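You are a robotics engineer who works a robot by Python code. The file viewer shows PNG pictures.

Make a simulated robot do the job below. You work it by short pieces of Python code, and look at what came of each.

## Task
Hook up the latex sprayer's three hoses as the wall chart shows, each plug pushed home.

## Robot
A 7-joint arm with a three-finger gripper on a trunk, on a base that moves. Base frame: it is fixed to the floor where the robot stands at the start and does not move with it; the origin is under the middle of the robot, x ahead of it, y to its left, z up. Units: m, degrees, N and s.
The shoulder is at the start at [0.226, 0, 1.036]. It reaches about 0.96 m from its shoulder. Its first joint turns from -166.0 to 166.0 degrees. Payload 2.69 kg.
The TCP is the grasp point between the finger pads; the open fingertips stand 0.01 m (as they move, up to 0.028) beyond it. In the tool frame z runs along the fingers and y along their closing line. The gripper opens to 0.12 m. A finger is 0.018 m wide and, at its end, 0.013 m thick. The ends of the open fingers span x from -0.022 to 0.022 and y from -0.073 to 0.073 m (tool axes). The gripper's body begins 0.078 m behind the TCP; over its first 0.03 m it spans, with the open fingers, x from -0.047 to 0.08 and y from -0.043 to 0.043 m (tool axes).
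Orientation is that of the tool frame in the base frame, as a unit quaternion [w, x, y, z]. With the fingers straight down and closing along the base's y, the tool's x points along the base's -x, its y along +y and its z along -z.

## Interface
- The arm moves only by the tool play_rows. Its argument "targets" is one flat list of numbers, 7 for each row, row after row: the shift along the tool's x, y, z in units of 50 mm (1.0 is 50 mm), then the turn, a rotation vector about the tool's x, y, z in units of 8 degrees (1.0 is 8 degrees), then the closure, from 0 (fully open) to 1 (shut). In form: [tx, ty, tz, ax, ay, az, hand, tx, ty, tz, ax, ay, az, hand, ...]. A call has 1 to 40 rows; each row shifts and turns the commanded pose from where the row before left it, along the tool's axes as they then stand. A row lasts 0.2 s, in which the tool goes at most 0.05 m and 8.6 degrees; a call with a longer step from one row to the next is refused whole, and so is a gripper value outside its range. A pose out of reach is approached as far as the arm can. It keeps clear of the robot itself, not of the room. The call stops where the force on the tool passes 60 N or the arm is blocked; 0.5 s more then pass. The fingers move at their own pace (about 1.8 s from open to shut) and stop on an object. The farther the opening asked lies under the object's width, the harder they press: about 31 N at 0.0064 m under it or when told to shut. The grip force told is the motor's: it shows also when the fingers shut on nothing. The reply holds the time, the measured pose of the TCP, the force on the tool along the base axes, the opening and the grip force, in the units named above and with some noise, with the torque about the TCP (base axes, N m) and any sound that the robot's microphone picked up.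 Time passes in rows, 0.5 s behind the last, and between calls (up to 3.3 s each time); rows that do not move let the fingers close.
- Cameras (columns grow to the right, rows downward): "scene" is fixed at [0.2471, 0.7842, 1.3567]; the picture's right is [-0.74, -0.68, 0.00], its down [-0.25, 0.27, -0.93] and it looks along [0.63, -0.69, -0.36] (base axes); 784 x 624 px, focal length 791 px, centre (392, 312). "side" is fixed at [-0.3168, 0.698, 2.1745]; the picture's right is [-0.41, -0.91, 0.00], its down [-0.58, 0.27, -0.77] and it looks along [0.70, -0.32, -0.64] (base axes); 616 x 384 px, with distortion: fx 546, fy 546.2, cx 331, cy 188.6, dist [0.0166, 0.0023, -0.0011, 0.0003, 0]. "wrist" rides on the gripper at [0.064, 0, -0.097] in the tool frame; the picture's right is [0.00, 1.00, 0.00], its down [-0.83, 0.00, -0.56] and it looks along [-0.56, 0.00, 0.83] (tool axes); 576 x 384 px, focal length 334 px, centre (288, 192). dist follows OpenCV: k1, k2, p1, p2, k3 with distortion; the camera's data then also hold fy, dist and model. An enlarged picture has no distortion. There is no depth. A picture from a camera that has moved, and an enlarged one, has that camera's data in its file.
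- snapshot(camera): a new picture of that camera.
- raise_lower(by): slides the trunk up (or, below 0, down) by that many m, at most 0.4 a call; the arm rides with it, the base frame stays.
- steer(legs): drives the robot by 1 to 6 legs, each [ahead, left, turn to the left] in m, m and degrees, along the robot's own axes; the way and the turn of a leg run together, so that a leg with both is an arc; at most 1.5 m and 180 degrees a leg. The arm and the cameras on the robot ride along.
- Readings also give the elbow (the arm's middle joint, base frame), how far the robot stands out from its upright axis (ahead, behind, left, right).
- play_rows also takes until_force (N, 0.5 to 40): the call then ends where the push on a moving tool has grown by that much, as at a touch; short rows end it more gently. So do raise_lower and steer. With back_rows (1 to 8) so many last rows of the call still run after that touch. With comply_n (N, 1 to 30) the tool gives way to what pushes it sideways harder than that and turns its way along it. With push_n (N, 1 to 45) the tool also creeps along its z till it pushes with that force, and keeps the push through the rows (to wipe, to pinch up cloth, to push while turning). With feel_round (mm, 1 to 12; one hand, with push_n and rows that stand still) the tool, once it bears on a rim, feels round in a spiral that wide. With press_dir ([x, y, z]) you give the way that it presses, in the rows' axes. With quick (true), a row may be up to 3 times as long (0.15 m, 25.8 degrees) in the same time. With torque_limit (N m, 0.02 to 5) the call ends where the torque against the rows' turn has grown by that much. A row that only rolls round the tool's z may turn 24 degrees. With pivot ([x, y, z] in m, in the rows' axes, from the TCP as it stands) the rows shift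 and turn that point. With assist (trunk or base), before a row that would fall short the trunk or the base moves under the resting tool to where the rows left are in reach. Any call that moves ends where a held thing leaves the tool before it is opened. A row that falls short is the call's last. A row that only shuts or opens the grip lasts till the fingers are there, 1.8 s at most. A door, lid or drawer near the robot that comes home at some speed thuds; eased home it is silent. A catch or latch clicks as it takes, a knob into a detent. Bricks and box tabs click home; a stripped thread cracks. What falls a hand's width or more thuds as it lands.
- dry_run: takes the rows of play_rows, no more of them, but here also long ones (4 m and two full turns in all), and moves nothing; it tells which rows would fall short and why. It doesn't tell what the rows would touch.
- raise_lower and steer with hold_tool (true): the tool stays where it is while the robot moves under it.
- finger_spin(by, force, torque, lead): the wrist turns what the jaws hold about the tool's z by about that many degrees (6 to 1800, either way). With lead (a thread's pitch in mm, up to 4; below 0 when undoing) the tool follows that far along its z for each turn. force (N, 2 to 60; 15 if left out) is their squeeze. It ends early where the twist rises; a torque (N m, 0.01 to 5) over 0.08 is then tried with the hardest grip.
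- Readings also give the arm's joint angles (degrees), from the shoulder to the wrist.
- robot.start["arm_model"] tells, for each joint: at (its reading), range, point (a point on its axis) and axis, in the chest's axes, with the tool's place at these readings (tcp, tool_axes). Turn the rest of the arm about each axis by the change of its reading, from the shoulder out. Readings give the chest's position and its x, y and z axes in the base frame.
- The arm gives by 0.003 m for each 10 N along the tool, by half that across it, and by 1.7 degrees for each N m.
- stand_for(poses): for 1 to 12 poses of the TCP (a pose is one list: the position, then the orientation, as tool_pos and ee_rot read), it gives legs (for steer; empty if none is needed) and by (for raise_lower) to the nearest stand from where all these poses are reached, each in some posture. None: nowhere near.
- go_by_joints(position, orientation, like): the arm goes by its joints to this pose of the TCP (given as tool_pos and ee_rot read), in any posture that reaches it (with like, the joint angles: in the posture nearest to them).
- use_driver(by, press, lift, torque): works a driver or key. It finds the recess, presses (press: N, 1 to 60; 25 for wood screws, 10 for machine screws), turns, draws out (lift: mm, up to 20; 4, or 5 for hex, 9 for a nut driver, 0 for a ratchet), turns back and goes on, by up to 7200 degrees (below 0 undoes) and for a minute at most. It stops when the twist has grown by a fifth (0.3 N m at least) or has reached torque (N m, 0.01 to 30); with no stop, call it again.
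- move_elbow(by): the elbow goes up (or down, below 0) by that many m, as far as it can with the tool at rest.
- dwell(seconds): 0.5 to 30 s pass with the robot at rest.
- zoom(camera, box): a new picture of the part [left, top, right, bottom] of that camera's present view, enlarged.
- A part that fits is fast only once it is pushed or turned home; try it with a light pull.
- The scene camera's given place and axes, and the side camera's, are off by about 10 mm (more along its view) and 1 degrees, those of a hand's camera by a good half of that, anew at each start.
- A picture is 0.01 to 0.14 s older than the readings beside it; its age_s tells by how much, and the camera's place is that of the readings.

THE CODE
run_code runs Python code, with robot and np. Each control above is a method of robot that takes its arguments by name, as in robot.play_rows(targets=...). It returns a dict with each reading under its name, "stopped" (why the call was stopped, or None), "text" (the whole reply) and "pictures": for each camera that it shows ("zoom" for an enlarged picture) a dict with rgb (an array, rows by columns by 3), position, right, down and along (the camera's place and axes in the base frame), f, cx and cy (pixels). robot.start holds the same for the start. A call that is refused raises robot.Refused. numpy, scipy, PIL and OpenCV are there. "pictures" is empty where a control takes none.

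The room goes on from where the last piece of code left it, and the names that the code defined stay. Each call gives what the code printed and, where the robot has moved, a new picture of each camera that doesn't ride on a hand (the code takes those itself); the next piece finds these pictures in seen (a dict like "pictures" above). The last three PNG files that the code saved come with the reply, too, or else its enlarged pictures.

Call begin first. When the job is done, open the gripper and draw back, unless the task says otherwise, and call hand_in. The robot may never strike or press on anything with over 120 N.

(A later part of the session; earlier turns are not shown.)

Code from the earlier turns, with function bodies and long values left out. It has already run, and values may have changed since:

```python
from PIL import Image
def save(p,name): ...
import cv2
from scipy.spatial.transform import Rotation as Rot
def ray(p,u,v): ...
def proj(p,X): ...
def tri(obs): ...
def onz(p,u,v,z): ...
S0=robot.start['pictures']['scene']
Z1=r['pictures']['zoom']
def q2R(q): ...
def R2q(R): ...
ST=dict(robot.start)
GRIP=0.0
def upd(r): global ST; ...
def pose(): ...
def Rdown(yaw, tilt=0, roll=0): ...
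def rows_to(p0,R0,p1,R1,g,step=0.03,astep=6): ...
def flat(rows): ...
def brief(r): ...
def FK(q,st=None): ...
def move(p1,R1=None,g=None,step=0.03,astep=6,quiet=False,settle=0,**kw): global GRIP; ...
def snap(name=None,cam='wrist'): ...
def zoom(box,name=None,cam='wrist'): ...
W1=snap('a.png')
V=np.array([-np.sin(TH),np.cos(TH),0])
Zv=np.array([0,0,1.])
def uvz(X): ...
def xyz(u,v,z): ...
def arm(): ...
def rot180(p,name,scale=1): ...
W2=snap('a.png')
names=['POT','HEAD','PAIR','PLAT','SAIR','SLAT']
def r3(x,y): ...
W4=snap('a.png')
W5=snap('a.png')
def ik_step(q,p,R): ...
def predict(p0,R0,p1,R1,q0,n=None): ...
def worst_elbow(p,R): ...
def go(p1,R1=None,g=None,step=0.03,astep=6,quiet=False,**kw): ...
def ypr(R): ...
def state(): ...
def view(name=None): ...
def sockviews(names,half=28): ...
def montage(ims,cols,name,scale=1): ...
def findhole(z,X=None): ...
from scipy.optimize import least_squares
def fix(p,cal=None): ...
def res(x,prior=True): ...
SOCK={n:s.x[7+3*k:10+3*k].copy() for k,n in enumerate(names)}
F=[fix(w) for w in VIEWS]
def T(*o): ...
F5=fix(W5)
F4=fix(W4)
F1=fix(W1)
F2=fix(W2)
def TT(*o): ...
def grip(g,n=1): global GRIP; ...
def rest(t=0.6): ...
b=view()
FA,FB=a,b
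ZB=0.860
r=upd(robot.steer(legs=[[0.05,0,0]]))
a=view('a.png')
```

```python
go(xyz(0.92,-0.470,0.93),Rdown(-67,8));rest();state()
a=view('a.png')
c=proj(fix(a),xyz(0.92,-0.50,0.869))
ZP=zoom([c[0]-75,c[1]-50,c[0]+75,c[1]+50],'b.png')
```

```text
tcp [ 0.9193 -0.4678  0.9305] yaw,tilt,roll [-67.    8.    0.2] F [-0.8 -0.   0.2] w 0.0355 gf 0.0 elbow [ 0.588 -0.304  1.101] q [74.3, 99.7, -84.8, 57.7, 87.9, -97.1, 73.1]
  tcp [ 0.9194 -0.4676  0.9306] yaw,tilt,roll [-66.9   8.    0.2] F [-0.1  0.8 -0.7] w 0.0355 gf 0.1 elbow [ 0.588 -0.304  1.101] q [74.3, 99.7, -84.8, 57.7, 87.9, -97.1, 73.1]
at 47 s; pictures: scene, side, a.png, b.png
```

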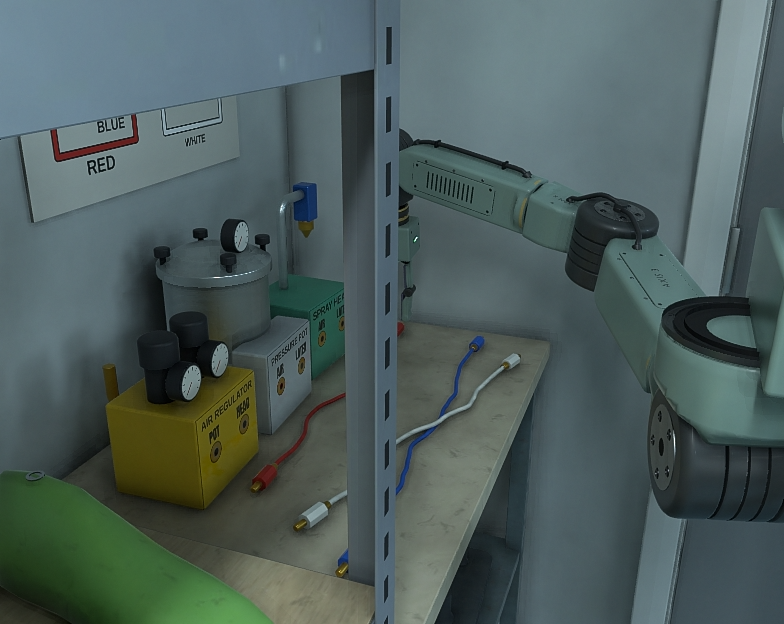

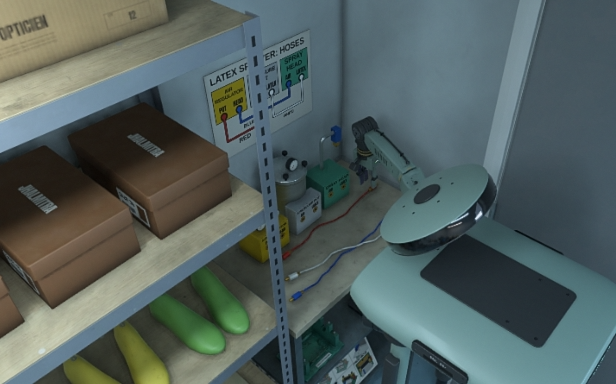

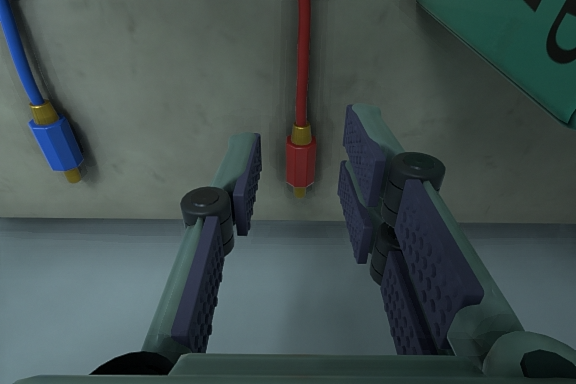

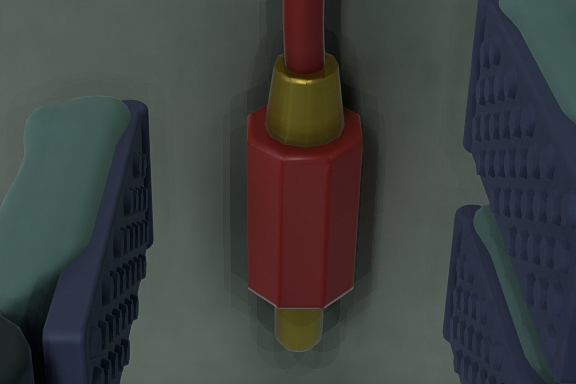

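```python
f=fix(ZP)
for D in (0.016,0.018):
    P=[uvz(onz(f,u,v,ZB+D)) for u,v in [(281,158),(329,158),(277,307),(323,307)]]
    print(D,P)
    Q=[uvz(onz(f,u,v,ZB+D*0.707)) for u,v in [(247,139),(363,139),(248,288),(354,288)]];print(Q,Q[1][0]-Q[0][0],Q[3][0]-Q[2][0])
    print('tip',uvz(onz(f,298,351,ZB+D/2)),uvz(onz(f,276,328,ZB+D/2)),uvz(onz(f,321,328,ZB+D/2)))
```

```text
0.016 [array([ 0.9188, -0.4891,  0.876 ]), array([ 0.9255, -0.4891,  0.876 ]), array([ 0.9188, -0.5166,  0.876 ]), array([ 0.9259, -0.5165,  0.876 ])]
[array([ 0.914 , -0.4891,  0.8713]), array([ 0.9305, -0.489 ,  0.8713]), array([ 0.9144, -0.5167,  0.8713]), array([ 0.931 , -0.5166,  0.8713])] 0.01652443451731611 0.016619339484288287
tip [ 0.9229 -0.5332  0.868 ] [ 0.9191 -0.528   0.868 ] [ 0.9265 -0.528   0.868 ]
0.018 [array([ 0.9187, -0.4878,  0.878 ]), array([ 0.9253, -0.4877,  0.878 ]), array([ 0.9188, -0.5149,  0.878 ]), array([ 0.9258, -0.5148,  0.878 ])]
[array([ 0.914 , -0.4882,  0.8727]), array([ 0.9304, -0.488 ,  0.8727]), array([ 0.9144, -0.5155,  0.8727]), array([ 0.9308, -0.5154,  0.8727])] 0.016372781830618854 0.016466815809043522
tip [ 0.9228 -0.5322  0.869 ] [ 0.9191 -0.5271  0.869 ] [ 0.9264 -0.5271  0.869 ]
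at 47 s; pictures: none, as the robot has not moved
```

```python
def hd(yaw): return np.array([np.cos(np.radians(yaw)),np.sin(np.radians(yaw)),0])
def goto(p,R,tol=0.0008,n=2,**kw):
    r=go(p,R,quiet=True,**kw)
    for i in range(n):
        rest(0.5)
        if np.linalg.norm(pose()[0]-p)<tol: break
        r=move(p,R,quiet=True)
    return r
def shift(d,step=0.01,**kw):
    return move(pose()[0]+np.asarray(d),None,step=step,quiet=True,**kw)
face=xyz(0.9227,-0.5165,0);yaw=-66
tp=face-0.0245*hd(yaw)
goto(tp+Zv*0.900,Rdown(yaw,8),step=0.015);state()
r=shift([0,0,-0.014],step=0.0015,until_force=2.5);print(r['stopped']);state();rest();state()
a=view('a.png');ZP=zoom([215,80,395,200],'b.png')
```

```text
tcp [ 0.9217 -0.4929  0.8985] yaw,tilt,roll [-66.    8.3   0.3] F [ 0.4  0.2 -0.4] w 0.0355 gf 0.2 elbow [ 0.599 -0.304  1.079] q [72.8, 97.0, -85.8, 52.6, 85.3, -94.3, 68.5]
stopped in row 7: the force on the tool changed by as much as was asked; the commanded pose now lies on the row's line, as far along as the tool got
  tcp [ 0.9229 -0.492   0.892 ] yaw,tilt,roll [-66.    8.3   0.3] F [ 0.3 -0.4 -0.2] w 0.0355 gf 0.2 elbow [ 0.596 -0.301  1.076] q [73.0, 96.3, -85.8, 53.1, 84.8, -93.9, 68.8]
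  tcp [ 0.9229 -0.492   0.892 ] yaw,tilt,roll [-66.    8.3   0.3] F [ 0.2  0.7 -0.3] w 0.0355 gf 0.1 elbow [ 0.596 -0.301  1.076] q [72.9, 96.3, -85.8, 53.1, 84.8, -93.9, 68.8]
at 53 s; pictures: scene, side, a.png, b.png
```

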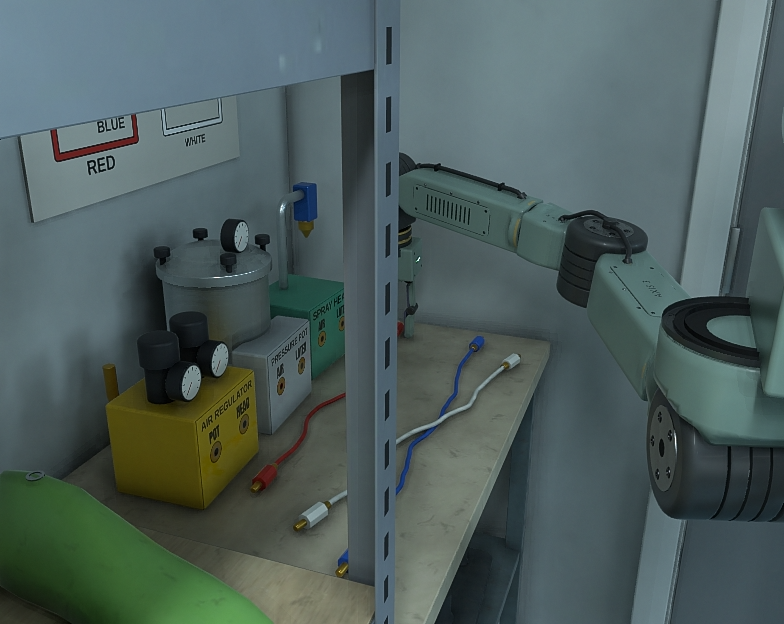

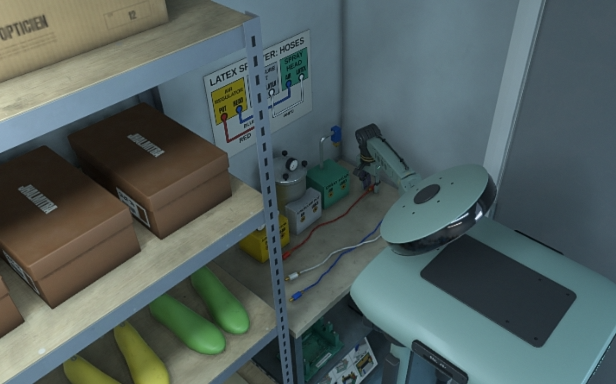

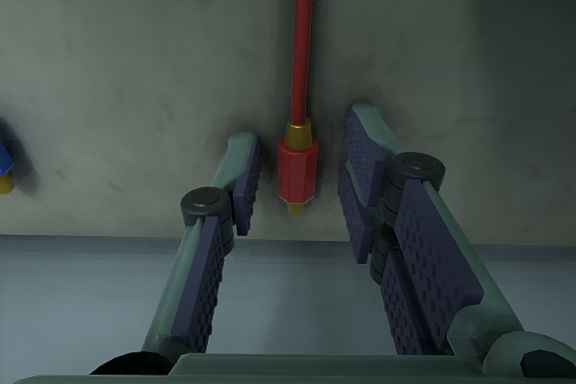

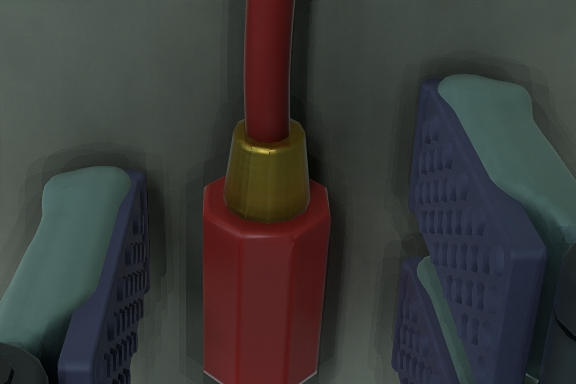

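```python
def tshift(d,step=0.01,**kw):
    # shift in the base frame applied straight to the commanded pose
    R=pose()[1];d=np.asarray(d,float);n=int(max(1,np.ceil(np.linalg.norm(d)/step-1e-9)))
    return upd(robot.play_rows(targets=flat([list(R.T@d/n/0.05)+[0,0,0,GRIP]]*n),**kw))
tshift(-0.0015*pose()[1][:,1]+Zv*0.0003)
r=grip(1.0);state()
r=tshift(Zv*0.03,step=0.006);rest();state()
a=view('a.png');ZP=zoom([215,110,365,230],'b.png')
```

```text
tcp [ 0.9218 -0.4916  0.8915] yaw,tilt,roll [-66.    8.3   0.3] F [ 0.5  0.3 -0.1] w 0.0166 gf 30.9 elbow [ 0.593 -0.31   1.076] q [73.2, 96.2, -85.8, 53.4, 84.8, -93.9, 68.9]
  tcp [ 0.9219 -0.4911  0.9206] yaw,tilt,roll [-66.    8.3   0.3] F [-0.8  0.1 -0.2] w 0.0166 gf 31.0 elbow [ 0.6   -0.302  1.088] q [72.4, 98.3, -84.1, 51.5, 85.2, -96.4, 67.7]
at 56 s; pictures: scene, side, a.png, b.png
```

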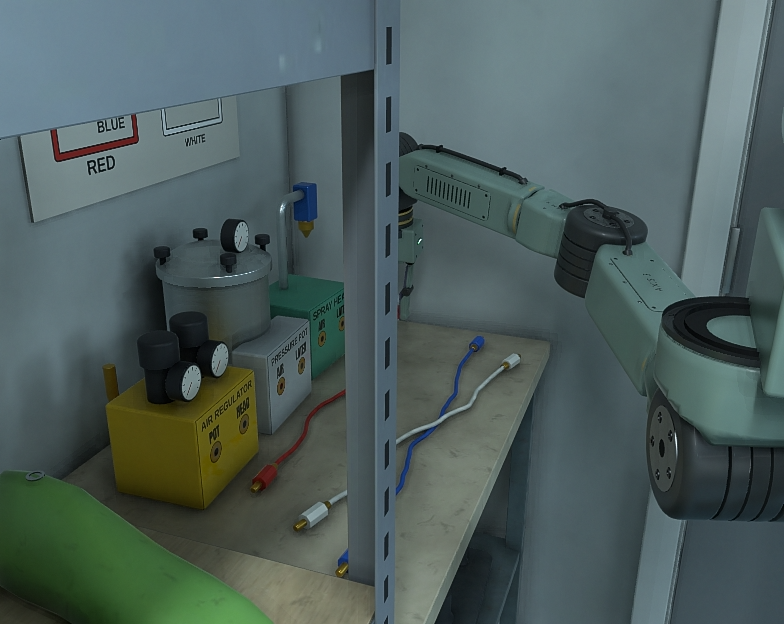

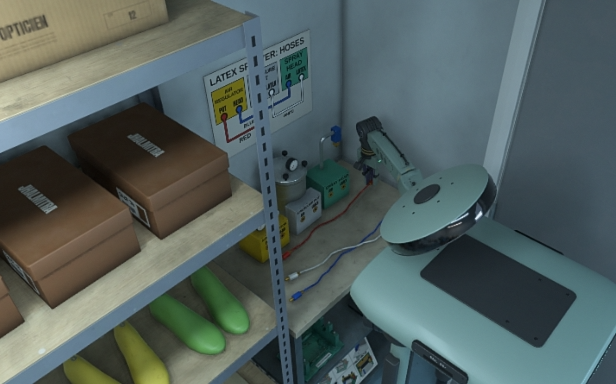

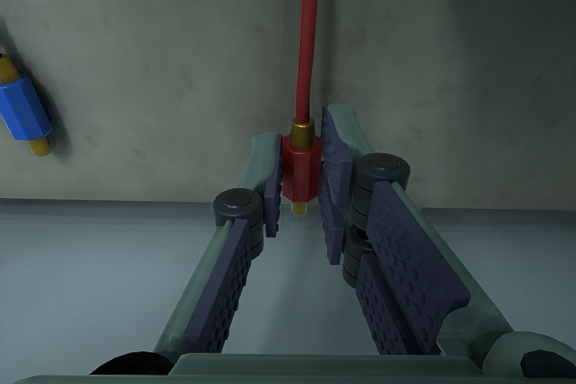

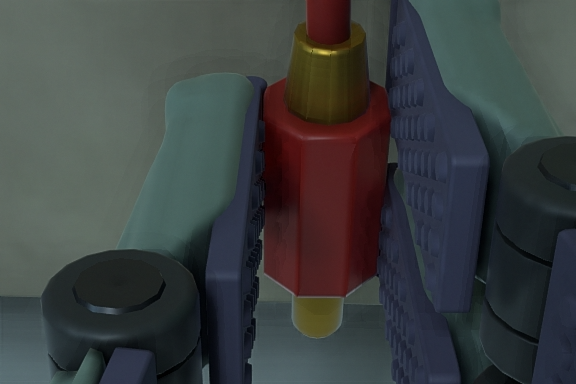

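```python
HOLD1=ZP;HOLD1['tp'],HOLD1['tR']=pose()
go(xyz(0.885,-0.43,0.95),Rdown(-40,8),step=0.015,astep=4)
go(xyz(0.875,-0.33,0.955),Rdown(-5,8),step=0.015,astep=4)
a=view()
go(xyz(0.875,-0.175,0.945),Rdown(25,8),step=0.015,astep=4);rest()
b=view();montage([a,b],2,'a.png')
```

```text
tcp [ 0.8843 -0.4321  0.9524] yaw,tilt,roll [-40.4   8.2  -0.3] F [-0.  -1.1 -0.9] w 0.0166 gf 31.2 elbow [ 0.526 -0.323  1.105] q [84.3, 99.2, -79.1, 75.6, 89.5, -98.3, 54.9]
  tcp [ 0.8742 -0.3283  0.9526] yaw,tilt,roll [-4.6  7.5  0.1] F [0.  0.1 0.1] w 0.0166 gf 31.0 elbow [ 0.495 -0.331  1.091] q [88.9, 97.1, -74.7, 94.9, 94.3, -98.3, 34.8]
  tcp [ 0.8759 -0.1751  0.9468] yaw,tilt,roll [24.9  8.3 -0.3] F [0.1 0.6 1. ] w 0.0166 gf 30.6 elbow [ 0.527 -0.324  1.086] q [84.2, 96.3, -71.8, 112.7, 98.9, -97.0, 28.3]
at 64 s; pictures: scene, side, a.png
```

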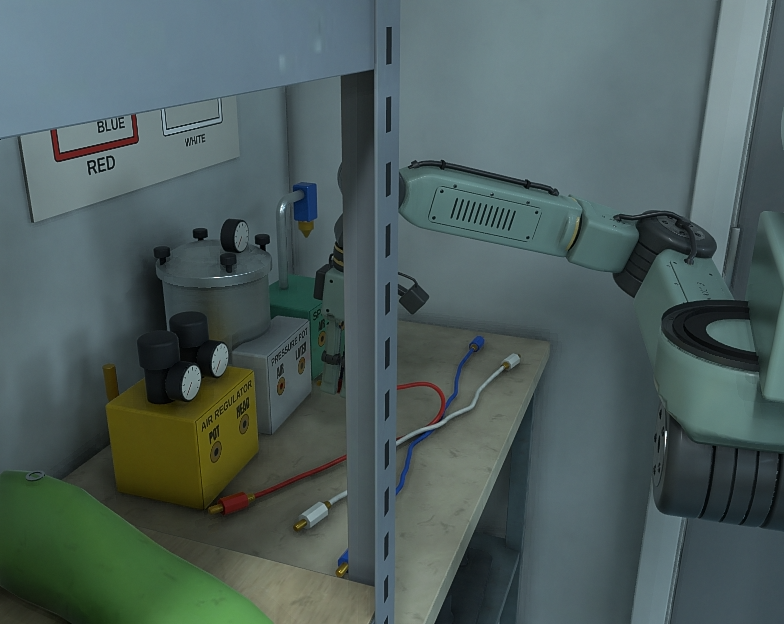

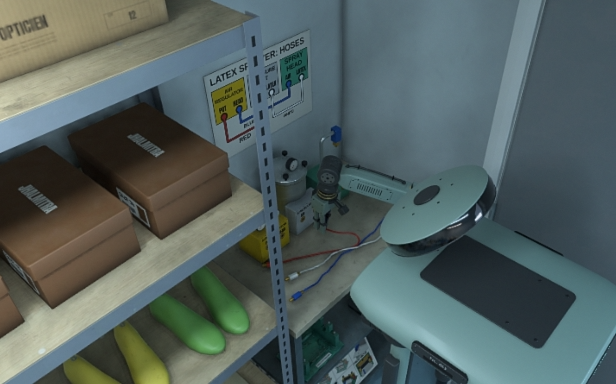

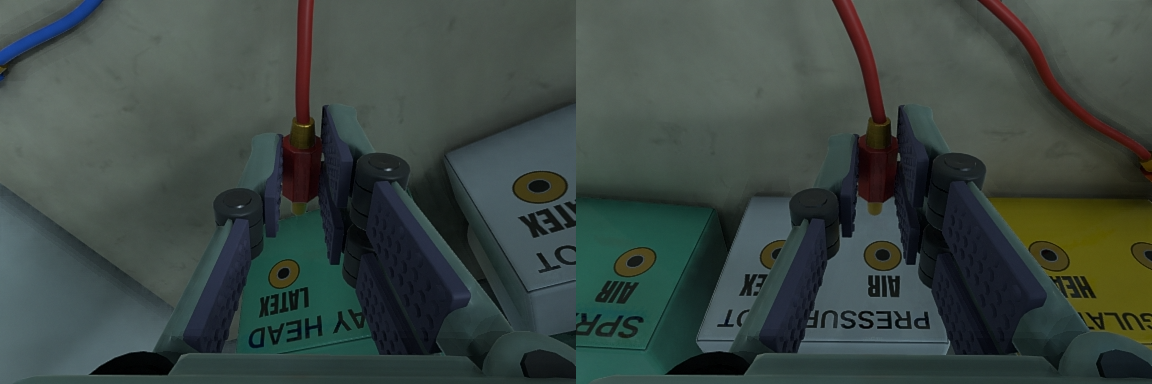

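```python
state()
A1=zoom([215,110,365,230],'a.png');A1['tp'],A1['tR']=pose()
def seesock(n,half=28):
    w=view();u,v=proj(fix(w),SOCK[n]);z=zoom([u-half*1.5,v-half,u+half*1.5,v+half]);e=findhole(z)
    if e is None: print('no hole found');return z,None
    f=fix(z);o,d=ray(f,e[0][0]+.5,e[0][1]+.5);nrm=hd(NORM[n]);X=o+d*((SOCK[n]-o)@nrm)/(d@nrm)
    print(n,'on the face plane',uvz(X),'stored',uvz(SOCK[n]),'hole dia mm',max(e[1])/f['f']*((X-o)@f['along'])*1000)
    return z,(f,e[0][0]+.5,e[0][1]+.5)
NORM=dict(POT=26.5,HEAD=26.5,PAIR=25.4,PLAT=25.4,SAIR=18.9,SLAT=18.9)
z,o1=seesock('PAIR');save(z,'b.png')
def edgeyaw(f,p,q,z=ZB):
    d=onz(f,*p,z)-onz(f,*q,z);return (np.degrees(np.arctan2(d[1],d[0]))-90+90)%180-90
print('pot',edgeyaw(F[4],(205,971-768),(366,970-768)),edgeyaw(F[3],(748-576,497-384),(901-576,497-384)),'top',edgeyaw(F[4],(163,1104-768),(402,1104-768),0.967))
print('reg',edgeyaw(F[1],(778-576,199),(934-576,199)),edgeyaw(F[0],(264,141),(413,140)),'top',edgeyaw(F[1],(741-576,328),(958-576,329),0.967))
print('spray',edgeyaw(F[7],(759-576,157),(920-576,184)),'top',edgeyaw(F[7],(718-576,292),(934-576,314),0.967),edgeyaw(F[6],(100,312),(312,319),0.967))
```

```text
tcp [ 0.8759 -0.176   0.9472] yaw,tilt,roll [24.9  8.3 -0.2] F [-0.2  0.1 -0.9] w 0.0166 gf 31.3 elbow [ 0.527 -0.324  1.086] q [84.3, 96.3, -71.8, 112.6, 98.9, -97.0, 28.3]
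PAIR on the face plane [ 0.961  -0.1697  0.9164] stored [ 0.961  -0.1692  0.9155] hole dia mm 8.716829283130645
pot 23.880852344163685 24.621013029715726 top 23.315462158828353
reg 24.121149925642413 24.070540045096095 top 23.907449066138895
spray 20.695716134678264 top 20.210501585639946 19.401882544715477
at 64 s; pictures: a.png, b.png
```

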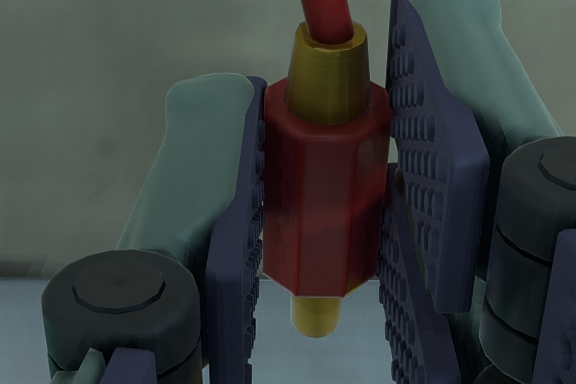

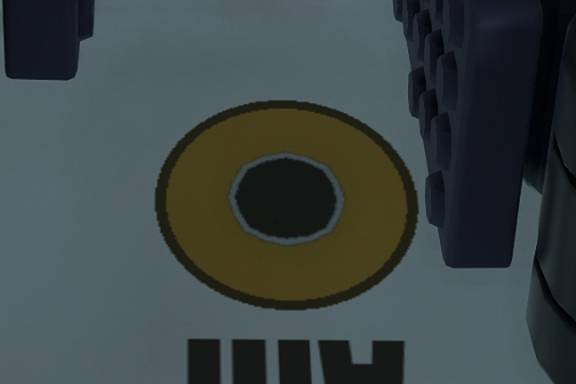

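```python
NORM=dict(POT=24.1,HEAD=24.1,PAIR=24.0,PLAT=24.0,SAIR=20.0,SLAT=20.0)
CT=np.array([0.064,0,-0.097]);CR=np.array([[0,1,0],[-0.8314,0,-0.5556],[-0.5556,0,0.8314]])
def toolcam(z):
    q=dict(z);q['position']=CT;q['right'],q['down'],q['along']=CR;return fix(q)
D_,L_,TL=0.0166,0.0278,0.016
def plugpts(D=D_,L=L_):
    a=D/2;b=a*np.tan(np.pi/8);P={}
    for e,x in (('r',-L),('f',0)):
        P[e+'tl']=(x,-b,a);P[e+'tr']=(x,b,a);P[e+'ul']=(x,-a,b);P[e+'ur']=(x,a,b);P[e+'ll']=(x,-a,-b);P[e+'lr']=(x,a,-b)
    return {k:np.array(v) for k,v in P.items()}
R_nom=Rdown(0,8).T  # plug axes in tool axes for a level plug
def fitplug(z,pts,tipend=None,h=0.0232,hs=0.0007):
    f=toolcam(z);P=plugpts()
    def rs(x):
        R=R_nom@Rot.from_rotvec(x[3:6]).as_matrix();t=R_nom@x[:3];o=[]
        for k,uv in pts.items(): o+=list((proj(f,t+R@P[k])-uv)/1.5)
        if tipend is not None:
            c=t+R@np.array([TL-0.0037,0,0]);uv=proj(f,c);dep=(c-f['position'])@f['along']
            o+=[(uv[0]-tipend[0])/1.5,(uv[1]+0.0037*f['f']/dep-tipend[1])/8]
        o+=[(x[2]+h)/hs,x[3]/np.radians(3),x[4]/np.radians(2),x[5]/np.radians(3)]
        return np.array(o)
    s=least_squares(rs,[0.024,0,-h,0,0,0],x_scale=[1e-3]*3+[0.02]*3)
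    x=s.x;print('face fwd,left,up mm',(x[:3]*1000).round(2),'roll,pitch(down+),yaw',np.degrees(x[3:]).round(2),'res',s.fun.round(1))
    return R_nom@x[:3],R_nom@Rot.from_rotvec(x[3:6]).as_matrix()
pts=dict(rtl=(304,138),rtr=(347,137),rul=(266,116),rur=(389,115),rll=(266,87),rlr=(389,88),ftl=(299,296),ftr=(343,296),ful=(263,275),fur=(377,275))
PT,PR=fitplug(A1,pts,(316,338))
fitplug(A1,pts,(316,338),hs=0.01)
```

```text
face fwd,left,up mm [ 25.89  -1.48 -23.97] roll,pitch(down+),yaw [ 1.   -0.65 -0.09] res [-2.4 -1.   4.8  0.2 -1.7 -0.7  0.7  1.2 -0.7  0.1 -1.4  0.6 -1.4  0.1  0.9  0.6  0.8 -1.  -0.5  0.1  1.   0.4 -1.1  0.3 -0.3 -0. ]
face fwd,left,up mm [ 26.47  -1.44 -24.63] roll,pitch(down+),yaw [ 1.   -0.94 -0.1 ] res [-2.3 -1.1  4.7  0.1 -1.4 -0.6  0.4  1.3 -0.5  0.4 -1.7  0.9 -1.3 -0.2  0.8  0.3  1.  -1.2 -0.7 -0.   1.   0.4 -0.1  0.3 -0.5 -0. ]
at 64 s; pictures: none, as the robot has not moved
```

```python
def insert_pose(n,gap):
    Rp=Rot.from_euler('z',NORM[n],degrees=True).as_matrix()
    ax=PR[:,0];R=Rdown(NORM[n],8)
    a=R@ax;rv=np.cross(a,Rp[:,0]);R=Rot.from_rotvec(rv).as_matrix()@R
    return SOCK[n]-hd(NORM[n])*(gap+TL)-R@PT,R
def check(n,name='b.png'):
    z=zoom([240,170,360,250]);f=fix(z);ft=toolcam(z);e=findhole(z)
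    im=np.array(z['rgb']).astype('uint8').copy()
    # camera-derived tool pose
    Mw=np.array([z['right'],z['down'],z['along']]).T;Rt=Mw@CR;tp=np.array(z['position'])-Rt@CT
    face=tp+Rt@PT;ax=Rt@PR[:,0];nrm=hd(NORM[n]);s=((SOCK[n]-face)@nrm)/(ax@nrm);hit=face+s*ax
    side=np.cross(Zv,nrm)
    for X,c in ((hit,(0,255,0)),(SOCK[n],(255,0,255))):
        u,v=proj(f,X);cv2.drawMarker(im,(int(u),int(v)),c,cv2.MARKER_CROSS,14,1)
    Image.fromarray(im).save(name)
    print('face gap mm %.1f tip gap %.1f; stored socket off the axis: left %.2f up %.2f'%(s*1000,(s-TL)*1000,(SOCK[n]-hit)@side*1000,(SOCK[n]-hit)[2]*1000))
    if e:
        o,d=ray(f,e[0][0]+.5,e[0][1]+.5);X=o+d*((SOCK[n]-o)@nrm)/(d@nrm);print('seen hole off the axis: left %.2f up %.2f'%((X-hit)@side*1000,(X-hit)[2]*1000))
        return (X-hit)
    return SOCK[n]-hit
p,R=insert_pose('PAIR',0.012);goto(p,R,step=0.01);state()
d=check('PAIR');view('a.png')
zoom([230,200,400,420],'c.png','scene')
```

```text
tcp [ 0.9069 -0.1699  0.9388] yaw,tilt,roll [24.2  7.3  0.1] F [0.1 0.6 0. ] w 0.0166 gf 30.3 elbow [ 0.559 -0.319  1.085] q [79.2, 96.3, -74.6, 107.5, 97.3, -96.4, 28.8]
face gap mm 29.8 tip gap 13.8; stored socket off the axis: left 1.67 up 1.20
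seen hole off the axis: left 2.05 up 0.23
at 67 s; pictures: scene, side, b.png, a.png, c.png
```

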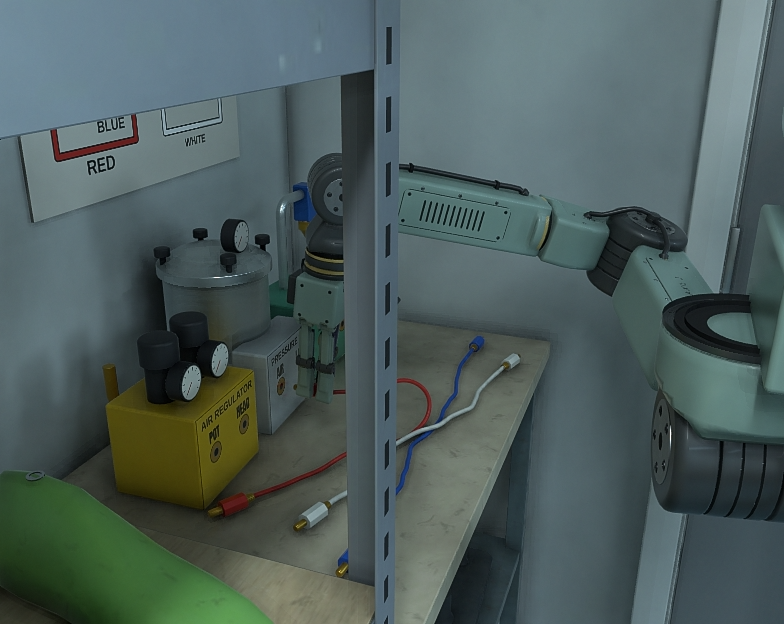

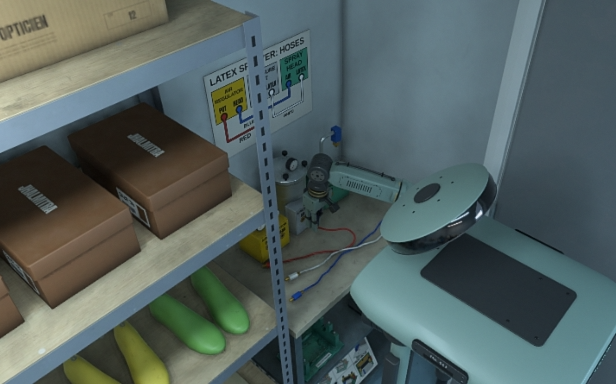

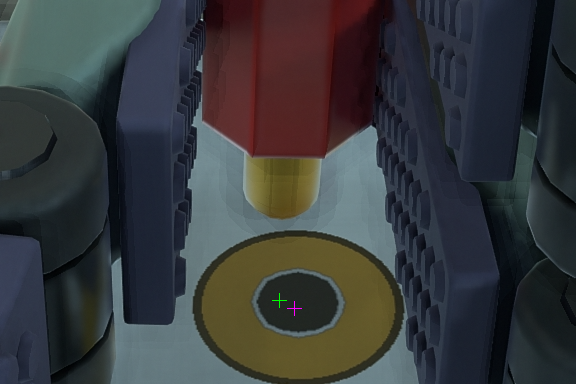

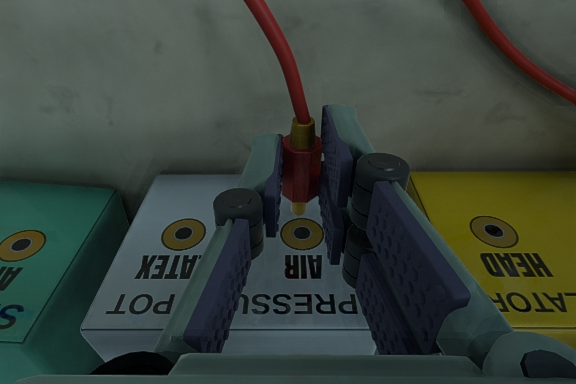

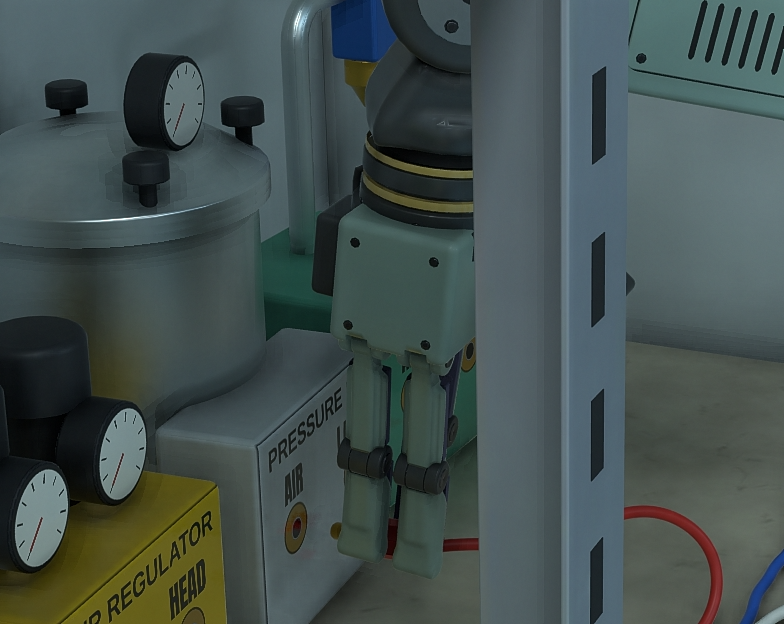

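```python
cs=[(337,420),(402,356),(487,268),(535,220),(582,159),(628,124)]
def rs(x):
    f=fix(Z1,np.r_[x,0]);o=[]
    for n,c in zip(names,cs): o+=list((proj(f,SOCK[n])-c)/2)
    o+=list((proj(f,xyz(0.8453,0.033,0.8683))-(522,596))/5)
    o+=list((proj(f,xyz(0.9794,-0.0042,0.995))-(280,258))/4)
    return np.r_[o,x[:3]/0.012,x[3:]/0.018]
s=least_squares(rs,np.zeros(6));SC=np.r_[s.x,0];print(SC,s.fun.round(1))
FS=fix(S0,SC)
def onv(p,u,v,vv):
    o,d=ray(p,u,v);return o+d*(vv-o@V)/(d@V)
c=onv(FS,214.5,262,-0.202);print('lid centre',uvz(c),'radius',58.5/791*((c-FS['position'])@FS['along']))
zc=fix(robot.zoom(camera='scene',box=[230,200,400,420])['pictures']['zoom'],SC)
for vv in (-0.14,-0.155,-0.17): print('hand box',uvz(onv(zc,313,290,vv)),uvz(onv(zc,317,215,vv)))
print('finger tip corner',uvz(onv(zc,338,550,-0.169+0.021)),'plug tip',uvz(onv(zc,330,531,-0.171)))
```

```text
[ 0.0012 -0.0016 -0.0031  0.0045  0.002   0.0003  0.    ] [ 1.3 -0.8 -0.9  0.7  0.5 -0.1 -0.2  0.5 -0.2 -0.2  0.1 -0.2 -0.4  0.8 -1.  -0.2  0.1 -0.1 -0.3  0.2  0.1  0. ]
lid centre [ 1.0644 -0.202   1.0576] radius 0.07421745367587984
hand box [ 0.932  -0.14    1.0413] [ 0.9285 -0.14    1.0739]
hand box [ 0.9398 -0.155   1.0351] [ 0.9363 -0.155   1.0683]
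hand box [ 0.9476 -0.17    1.0289] [ 0.944  -0.17    1.0627]
finger tip corner [ 0.9305 -0.148   0.9195] plug tip [ 0.9458 -0.171   0.9152]
at 67 s; pictures: 158_zoom.png
```

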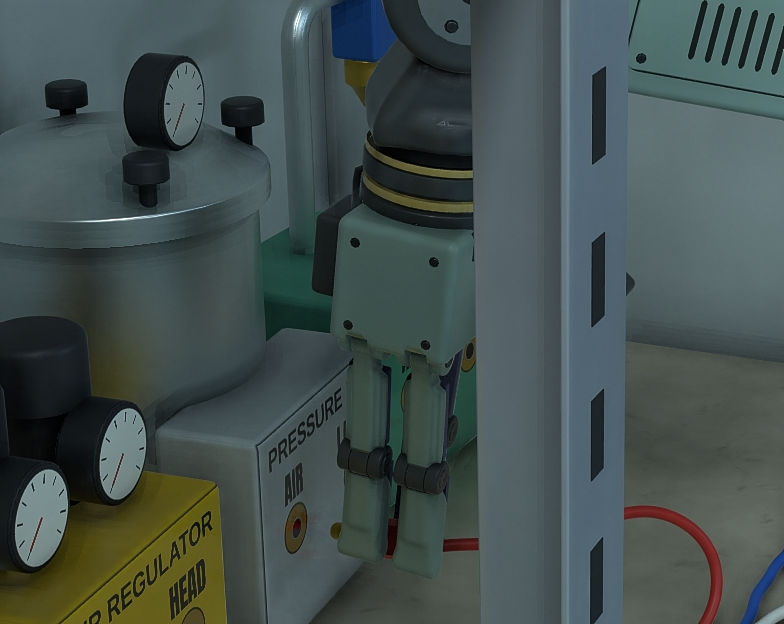

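```python
n='PAIR';N=hd(NORM[n]);SD=np.cross(Zv,N)
tshift(0.002*SD+0.0004*Zv+0.006*N,step=0.003);rest()
d=check(n,'a.png');state()
```

```text
face gap mm 21.8 tip gap 5.8; stored socket off the axis: left 0.53 up 1.81
seen hole off the axis: left -0.28 up 1.54
  tcp [ 0.9121 -0.1685  0.9392] yaw,tilt,roll [24.2  7.2 -0. ] F [-0.3  0.1  0.8] w 0.0166 gf 30.9 elbow [ 0.563 -0.318  1.086] q [78.1, 96.3, -74.7, 106.6, 97.1, -96.4, 28.9]
at 69 s; pictures: scene, side, a.png
```

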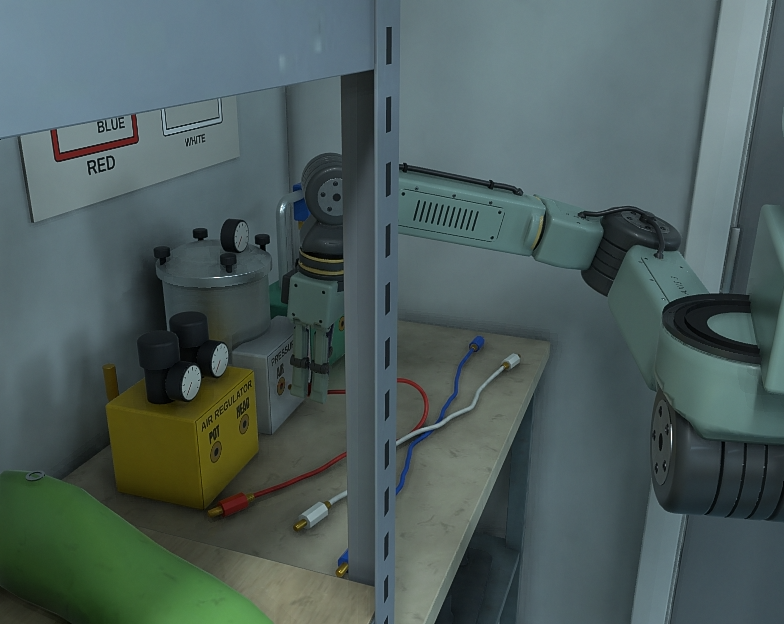

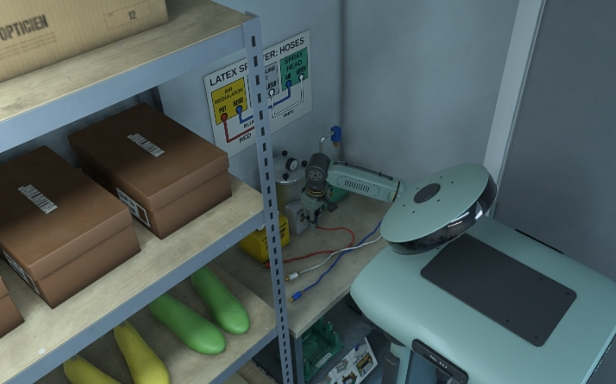

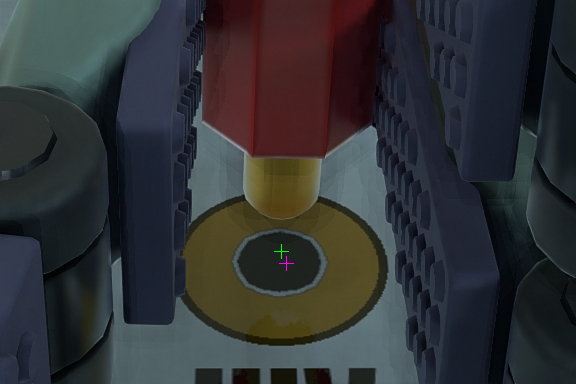

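```python
def gap(n):
    p,R=pose();return (SOCK[n]-(p+R@PT))@hd(NORM[n])*1000
def sounds(r): return [l for l in r['text'].split('\n') if not any(l.startswith(k) for k in ('clock','tool_pos','ee_rot','force','torque','gripper','grasp','joint','elbow','trunk','robot x','stands','chest','stops so'))]
def Fl(n):
    f=np.array(ST['force']);N=hd(NORM[n]);return np.array([f@N,f@np.cross(Zv,N),f[2]]).round(1)
tshift(0.0006*Zv-0.0002*SD)
r=tshift(0.016*N,step=0.001,until_force=6);print(sounds(r));rest();print('gap',gap(n),'F',Fl(n));state()
zoom([240,170,360,250],'a.png');zoom([255,350,345,420],'b.png','scene')
```

```text
[]
gap 8.295796856058589 F [-4.1  0.9 -3.4]
  tcp [ 0.9274 -0.1678  0.9388] yaw,tilt,roll [24.2  6.6  0.1] F [-4.1  0.9 -3.4] w 0.0166 gf 31.0 elbow [ 0.581 -0.311  1.09 ] q [75.7, 96.4, -75.3, 103.4, 96.8, -96.9, 28.0]
at 73 s; pictures: scene, side, a.png, b.png
```

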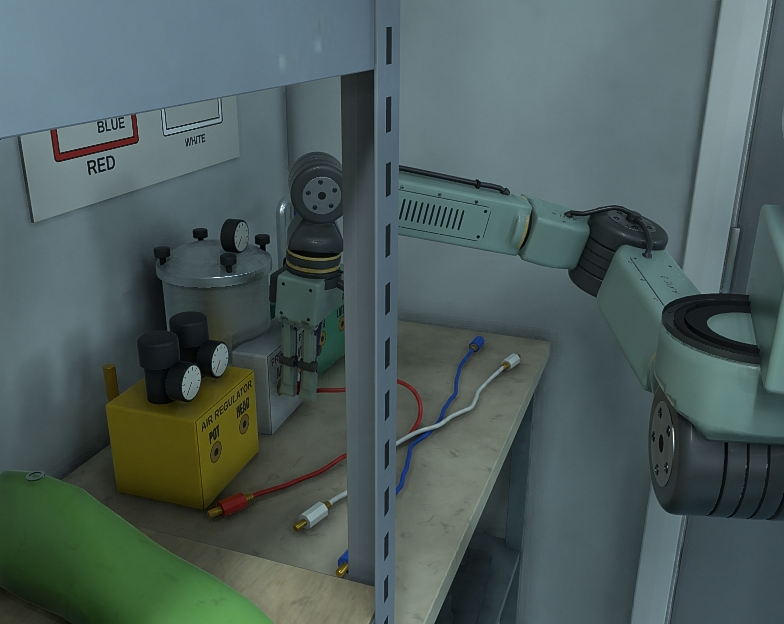

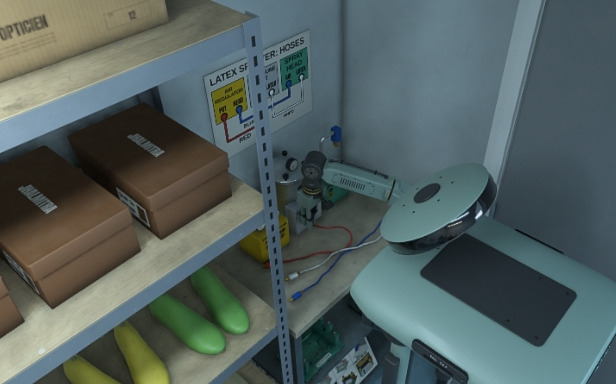

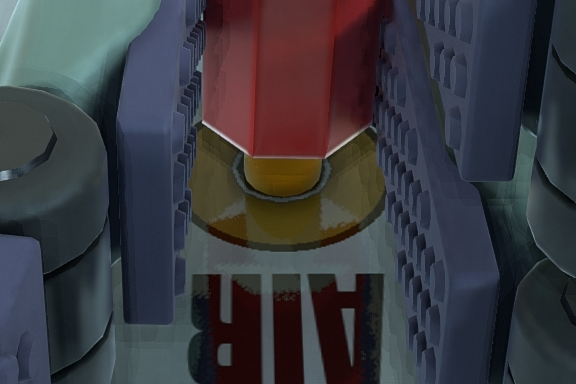

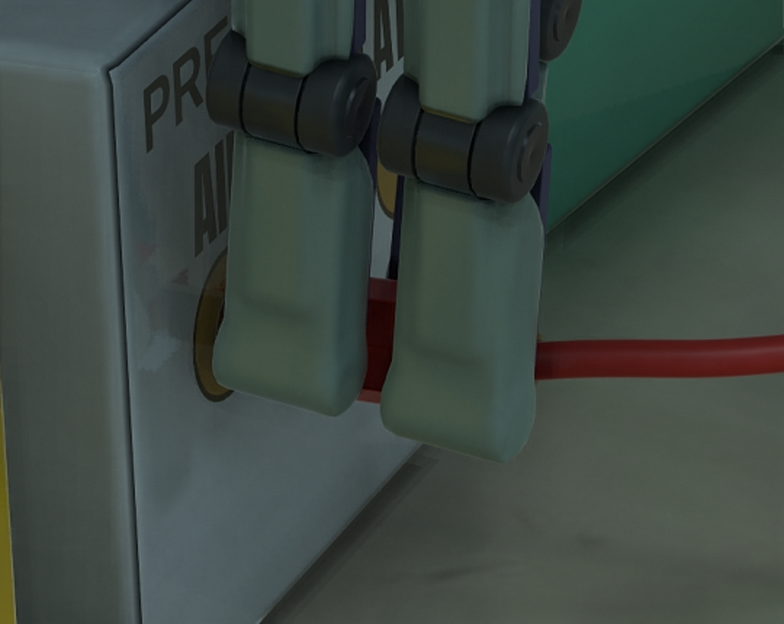

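```python
tshift(-0.0007*Zv-0.0000*SD);rest();print('gap',gap(n),'F',Fl(n))
r=tshift(0.012*N,step=0.001,until_force=14);print(sounds(r),'gap',gap(n),'F',Fl(n));rest();print('gap',gap(n),'F',Fl(n));state()
zoom([240,170,360,250],'a.png');zoom([255,350,345,420],'b.png','scene')
```

```text
gap 7.9810595544582625 F [-4.   1.4 -3. ]
[] gap 1.460494096441692 F [-16.1   1.8  -3.1]
gap 1.460494096441692 F [-15.5   1.4  -3.2]
  tcp [ 0.9344 -0.1672  0.9397] yaw,tilt,roll [24.2  6.   0. ] F [-15.5   1.1  -3.2] w 0.0166 gf 31.2 elbow [ 0.591 -0.305  1.088] q [74.0, 96.5, -75.6, 101.2, 96.6, -97.5, 27.3]
at 77 s; pictures: scene, side, a.png, b.png
```

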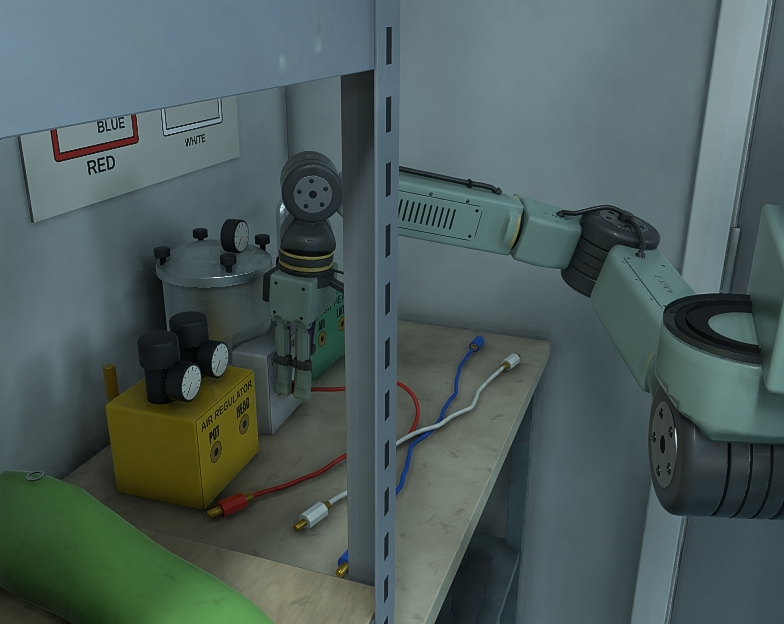

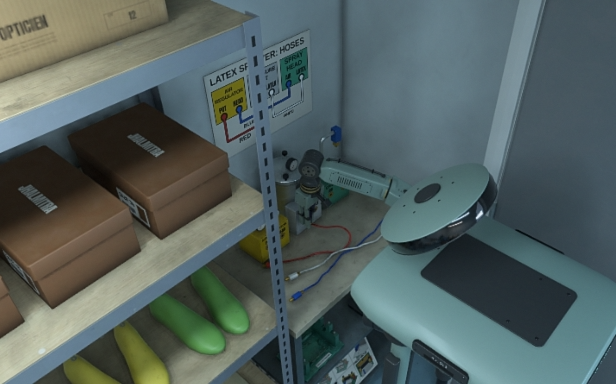

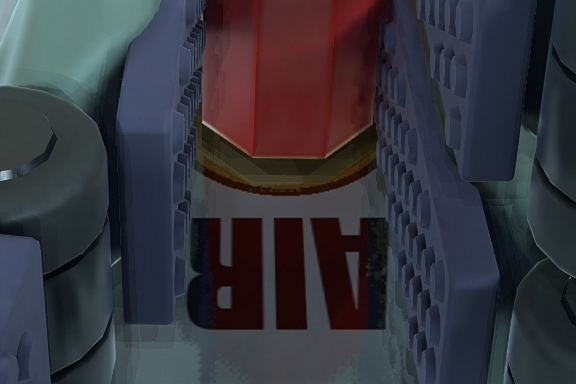

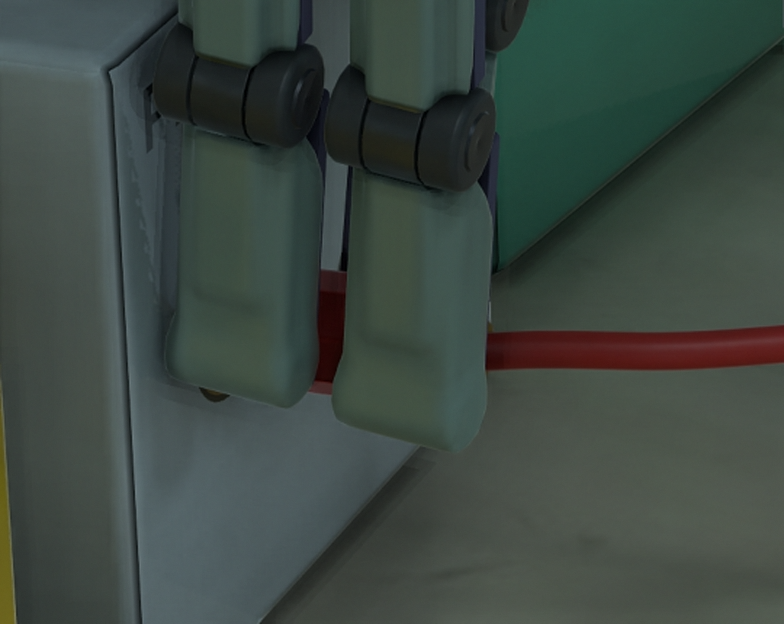

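```python
def wrench(n,t=1.5):
    r=rest(t);N=hd(NORM[n]);M=np.array([N,np.cross(Zv,N),Zv]);f=M@np.array(r['force']);T=M@np.array(r['torque'])
    print('F',f.round(1),'T',T.round(3),'gap %.1f'%gap(n));return f,T
f,T=wrench(n);f,T=wrench(n)
print('lateral arm mm if contact 30 mm ahead',(0.03*f[1]-T[2])/f[0]*1000)
print(ST['text'])
```

```text
F [-15.8   1.   -2.7] T [0.009 0.39  0.14 ] gap 1.5
F [-16.9   1.4  -1.7] T [0.025 0.449 0.16 ] gap 1.4
lateral arm mm if contact 30 mm ahead 6.9988682997011455
clock: 80.4
tool_pos: [0.9256, 0.2112, 0.9397]
ee_rot: [0.051, -0.209, 0.976, 0.011]
force: [-16.0, -5.6, -1.7]
mean force: [-15.27, -4.85, -2.73]
torque: [-0.16, 0.42, 0.16]
gripper_width: 0.0166
grasp_force: 31.1
joint angles: [74.0, 96.5, -75.6, 101.2, 96.6, -97.5, 27.3]
elbow: [0.6628, -0.05, 1.0882]
trunk travel left (down, up): [-0.613, 0.0]
robot x, y, heading: [0.2052, 0.1142, 23.0]
stands out: [0.741, 0.306, 0.306, 0.399]
chest position: [0.3182, 0.1624, 1.0388]
chest axes: [[0.92, 0.3918, 0.0009], [-0.3918, 0.92, 0.0], [-0.0008, -0.0003, 1.0]]
stops so far: 2
at 80 s; pictures: scene, side
```

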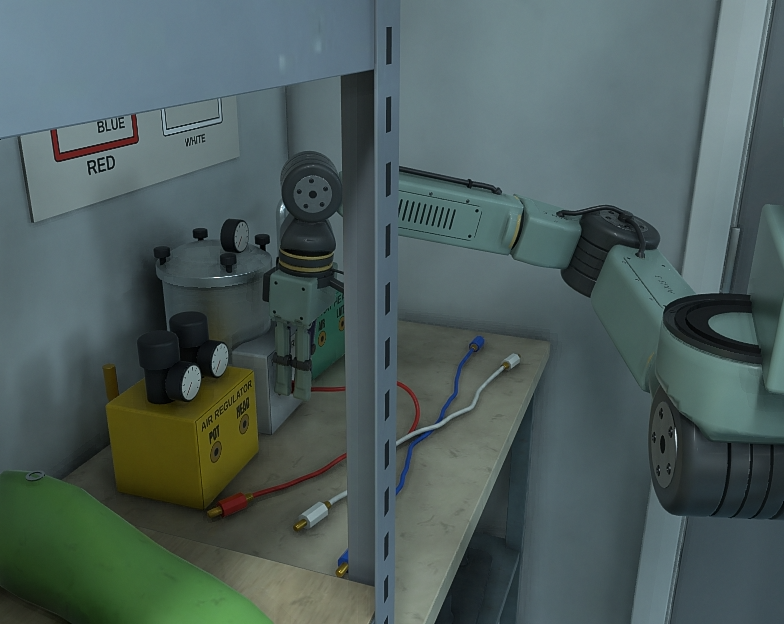

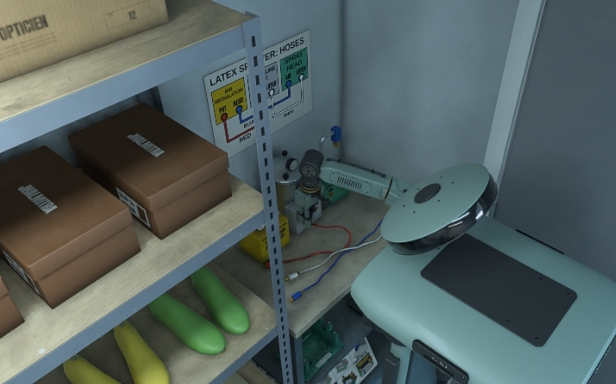

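```python
def wrench(n,t=1.0):
    r=rest(t);N=hd(NORM[n]);M=np.array([N,np.cross(Zv,N),Zv]);f=M@np.array(r.get('mean force',r['force']));T=M@np.array(r['torque'])
    print('F',f.round(1),'T',T.round(3),'gap %.1f'%gap(n),'w',r['gripper_width']);return f,T
tshift(-0.0035*N-0.0005*Zv,step=0.001);wrench(n)
grip(1-0.024/0.12);wrench(n)
zoom([240,110,360,230],'a.png')
```

```text
F [-7.   0.5 -3. ] T [0.064 0.267 0.15 ] gap 1.4 w 0.0166
F [-0.3 -0.2  0.3] T [-0.022 -0.001  0.04 ] gap 1.6 w 0.0234
at 84 s; pictures: scene, side, a.png
```

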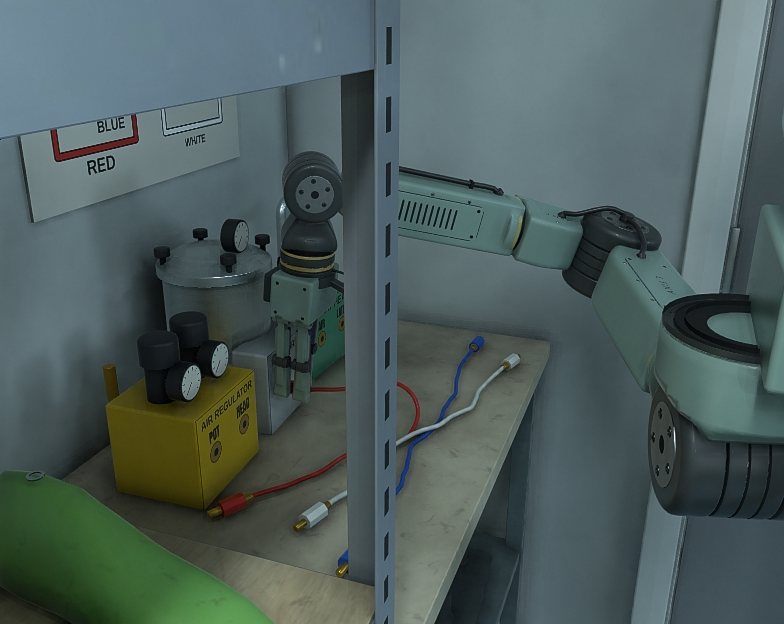

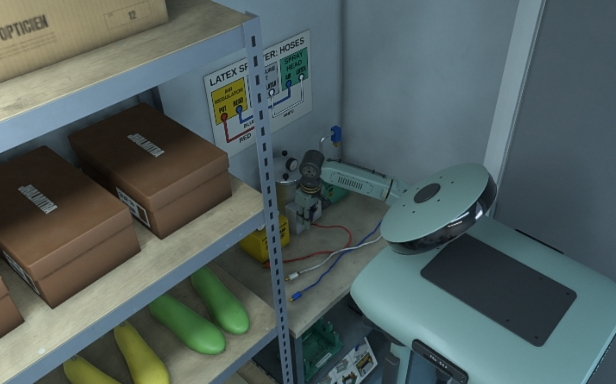

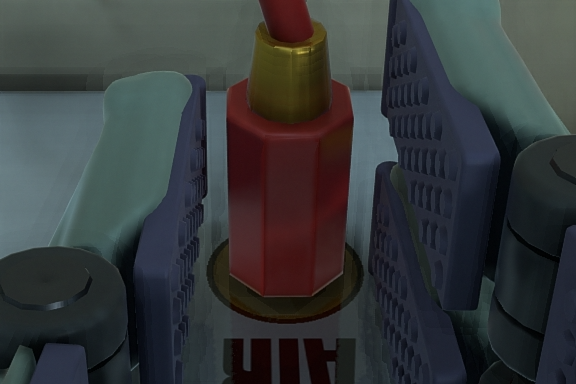

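```python
tshift(-0.0035*N,step=0.002);rest()
grip(1.0);wrench(n);a=zoom([240,110,360,230])
for k in range(4):
    r=tshift(0.003*N,step=0.001,until_force=12);print(sounds(r));f,T=wrench(n)
    if f[0]<-17: break
b=zoom([240,110,360,230]);montage([a,b],2,'a.png');zoom([255,350,345,420],'b.png','scene')
```

```text
F [-0.1  0.4 -0.1] T [-0.013 -0.005  0.05 ] gap 1.2 w 0.0168
[]
F [-6.   0.9  0.2] T [0.035 0.127 0.07 ] gap 1.2 w 0.0168
[]
F [-12.7   1.    0.2] T [0.032 0.292 0.11 ] gap 1.3 w 0.0168
[]
F [-19.9   0.7  -0.2] T [-0.033  0.442  0.19 ] gap 1.2 w 0.0168
at 94 s; pictures: scene, side, a.png, b.png
```

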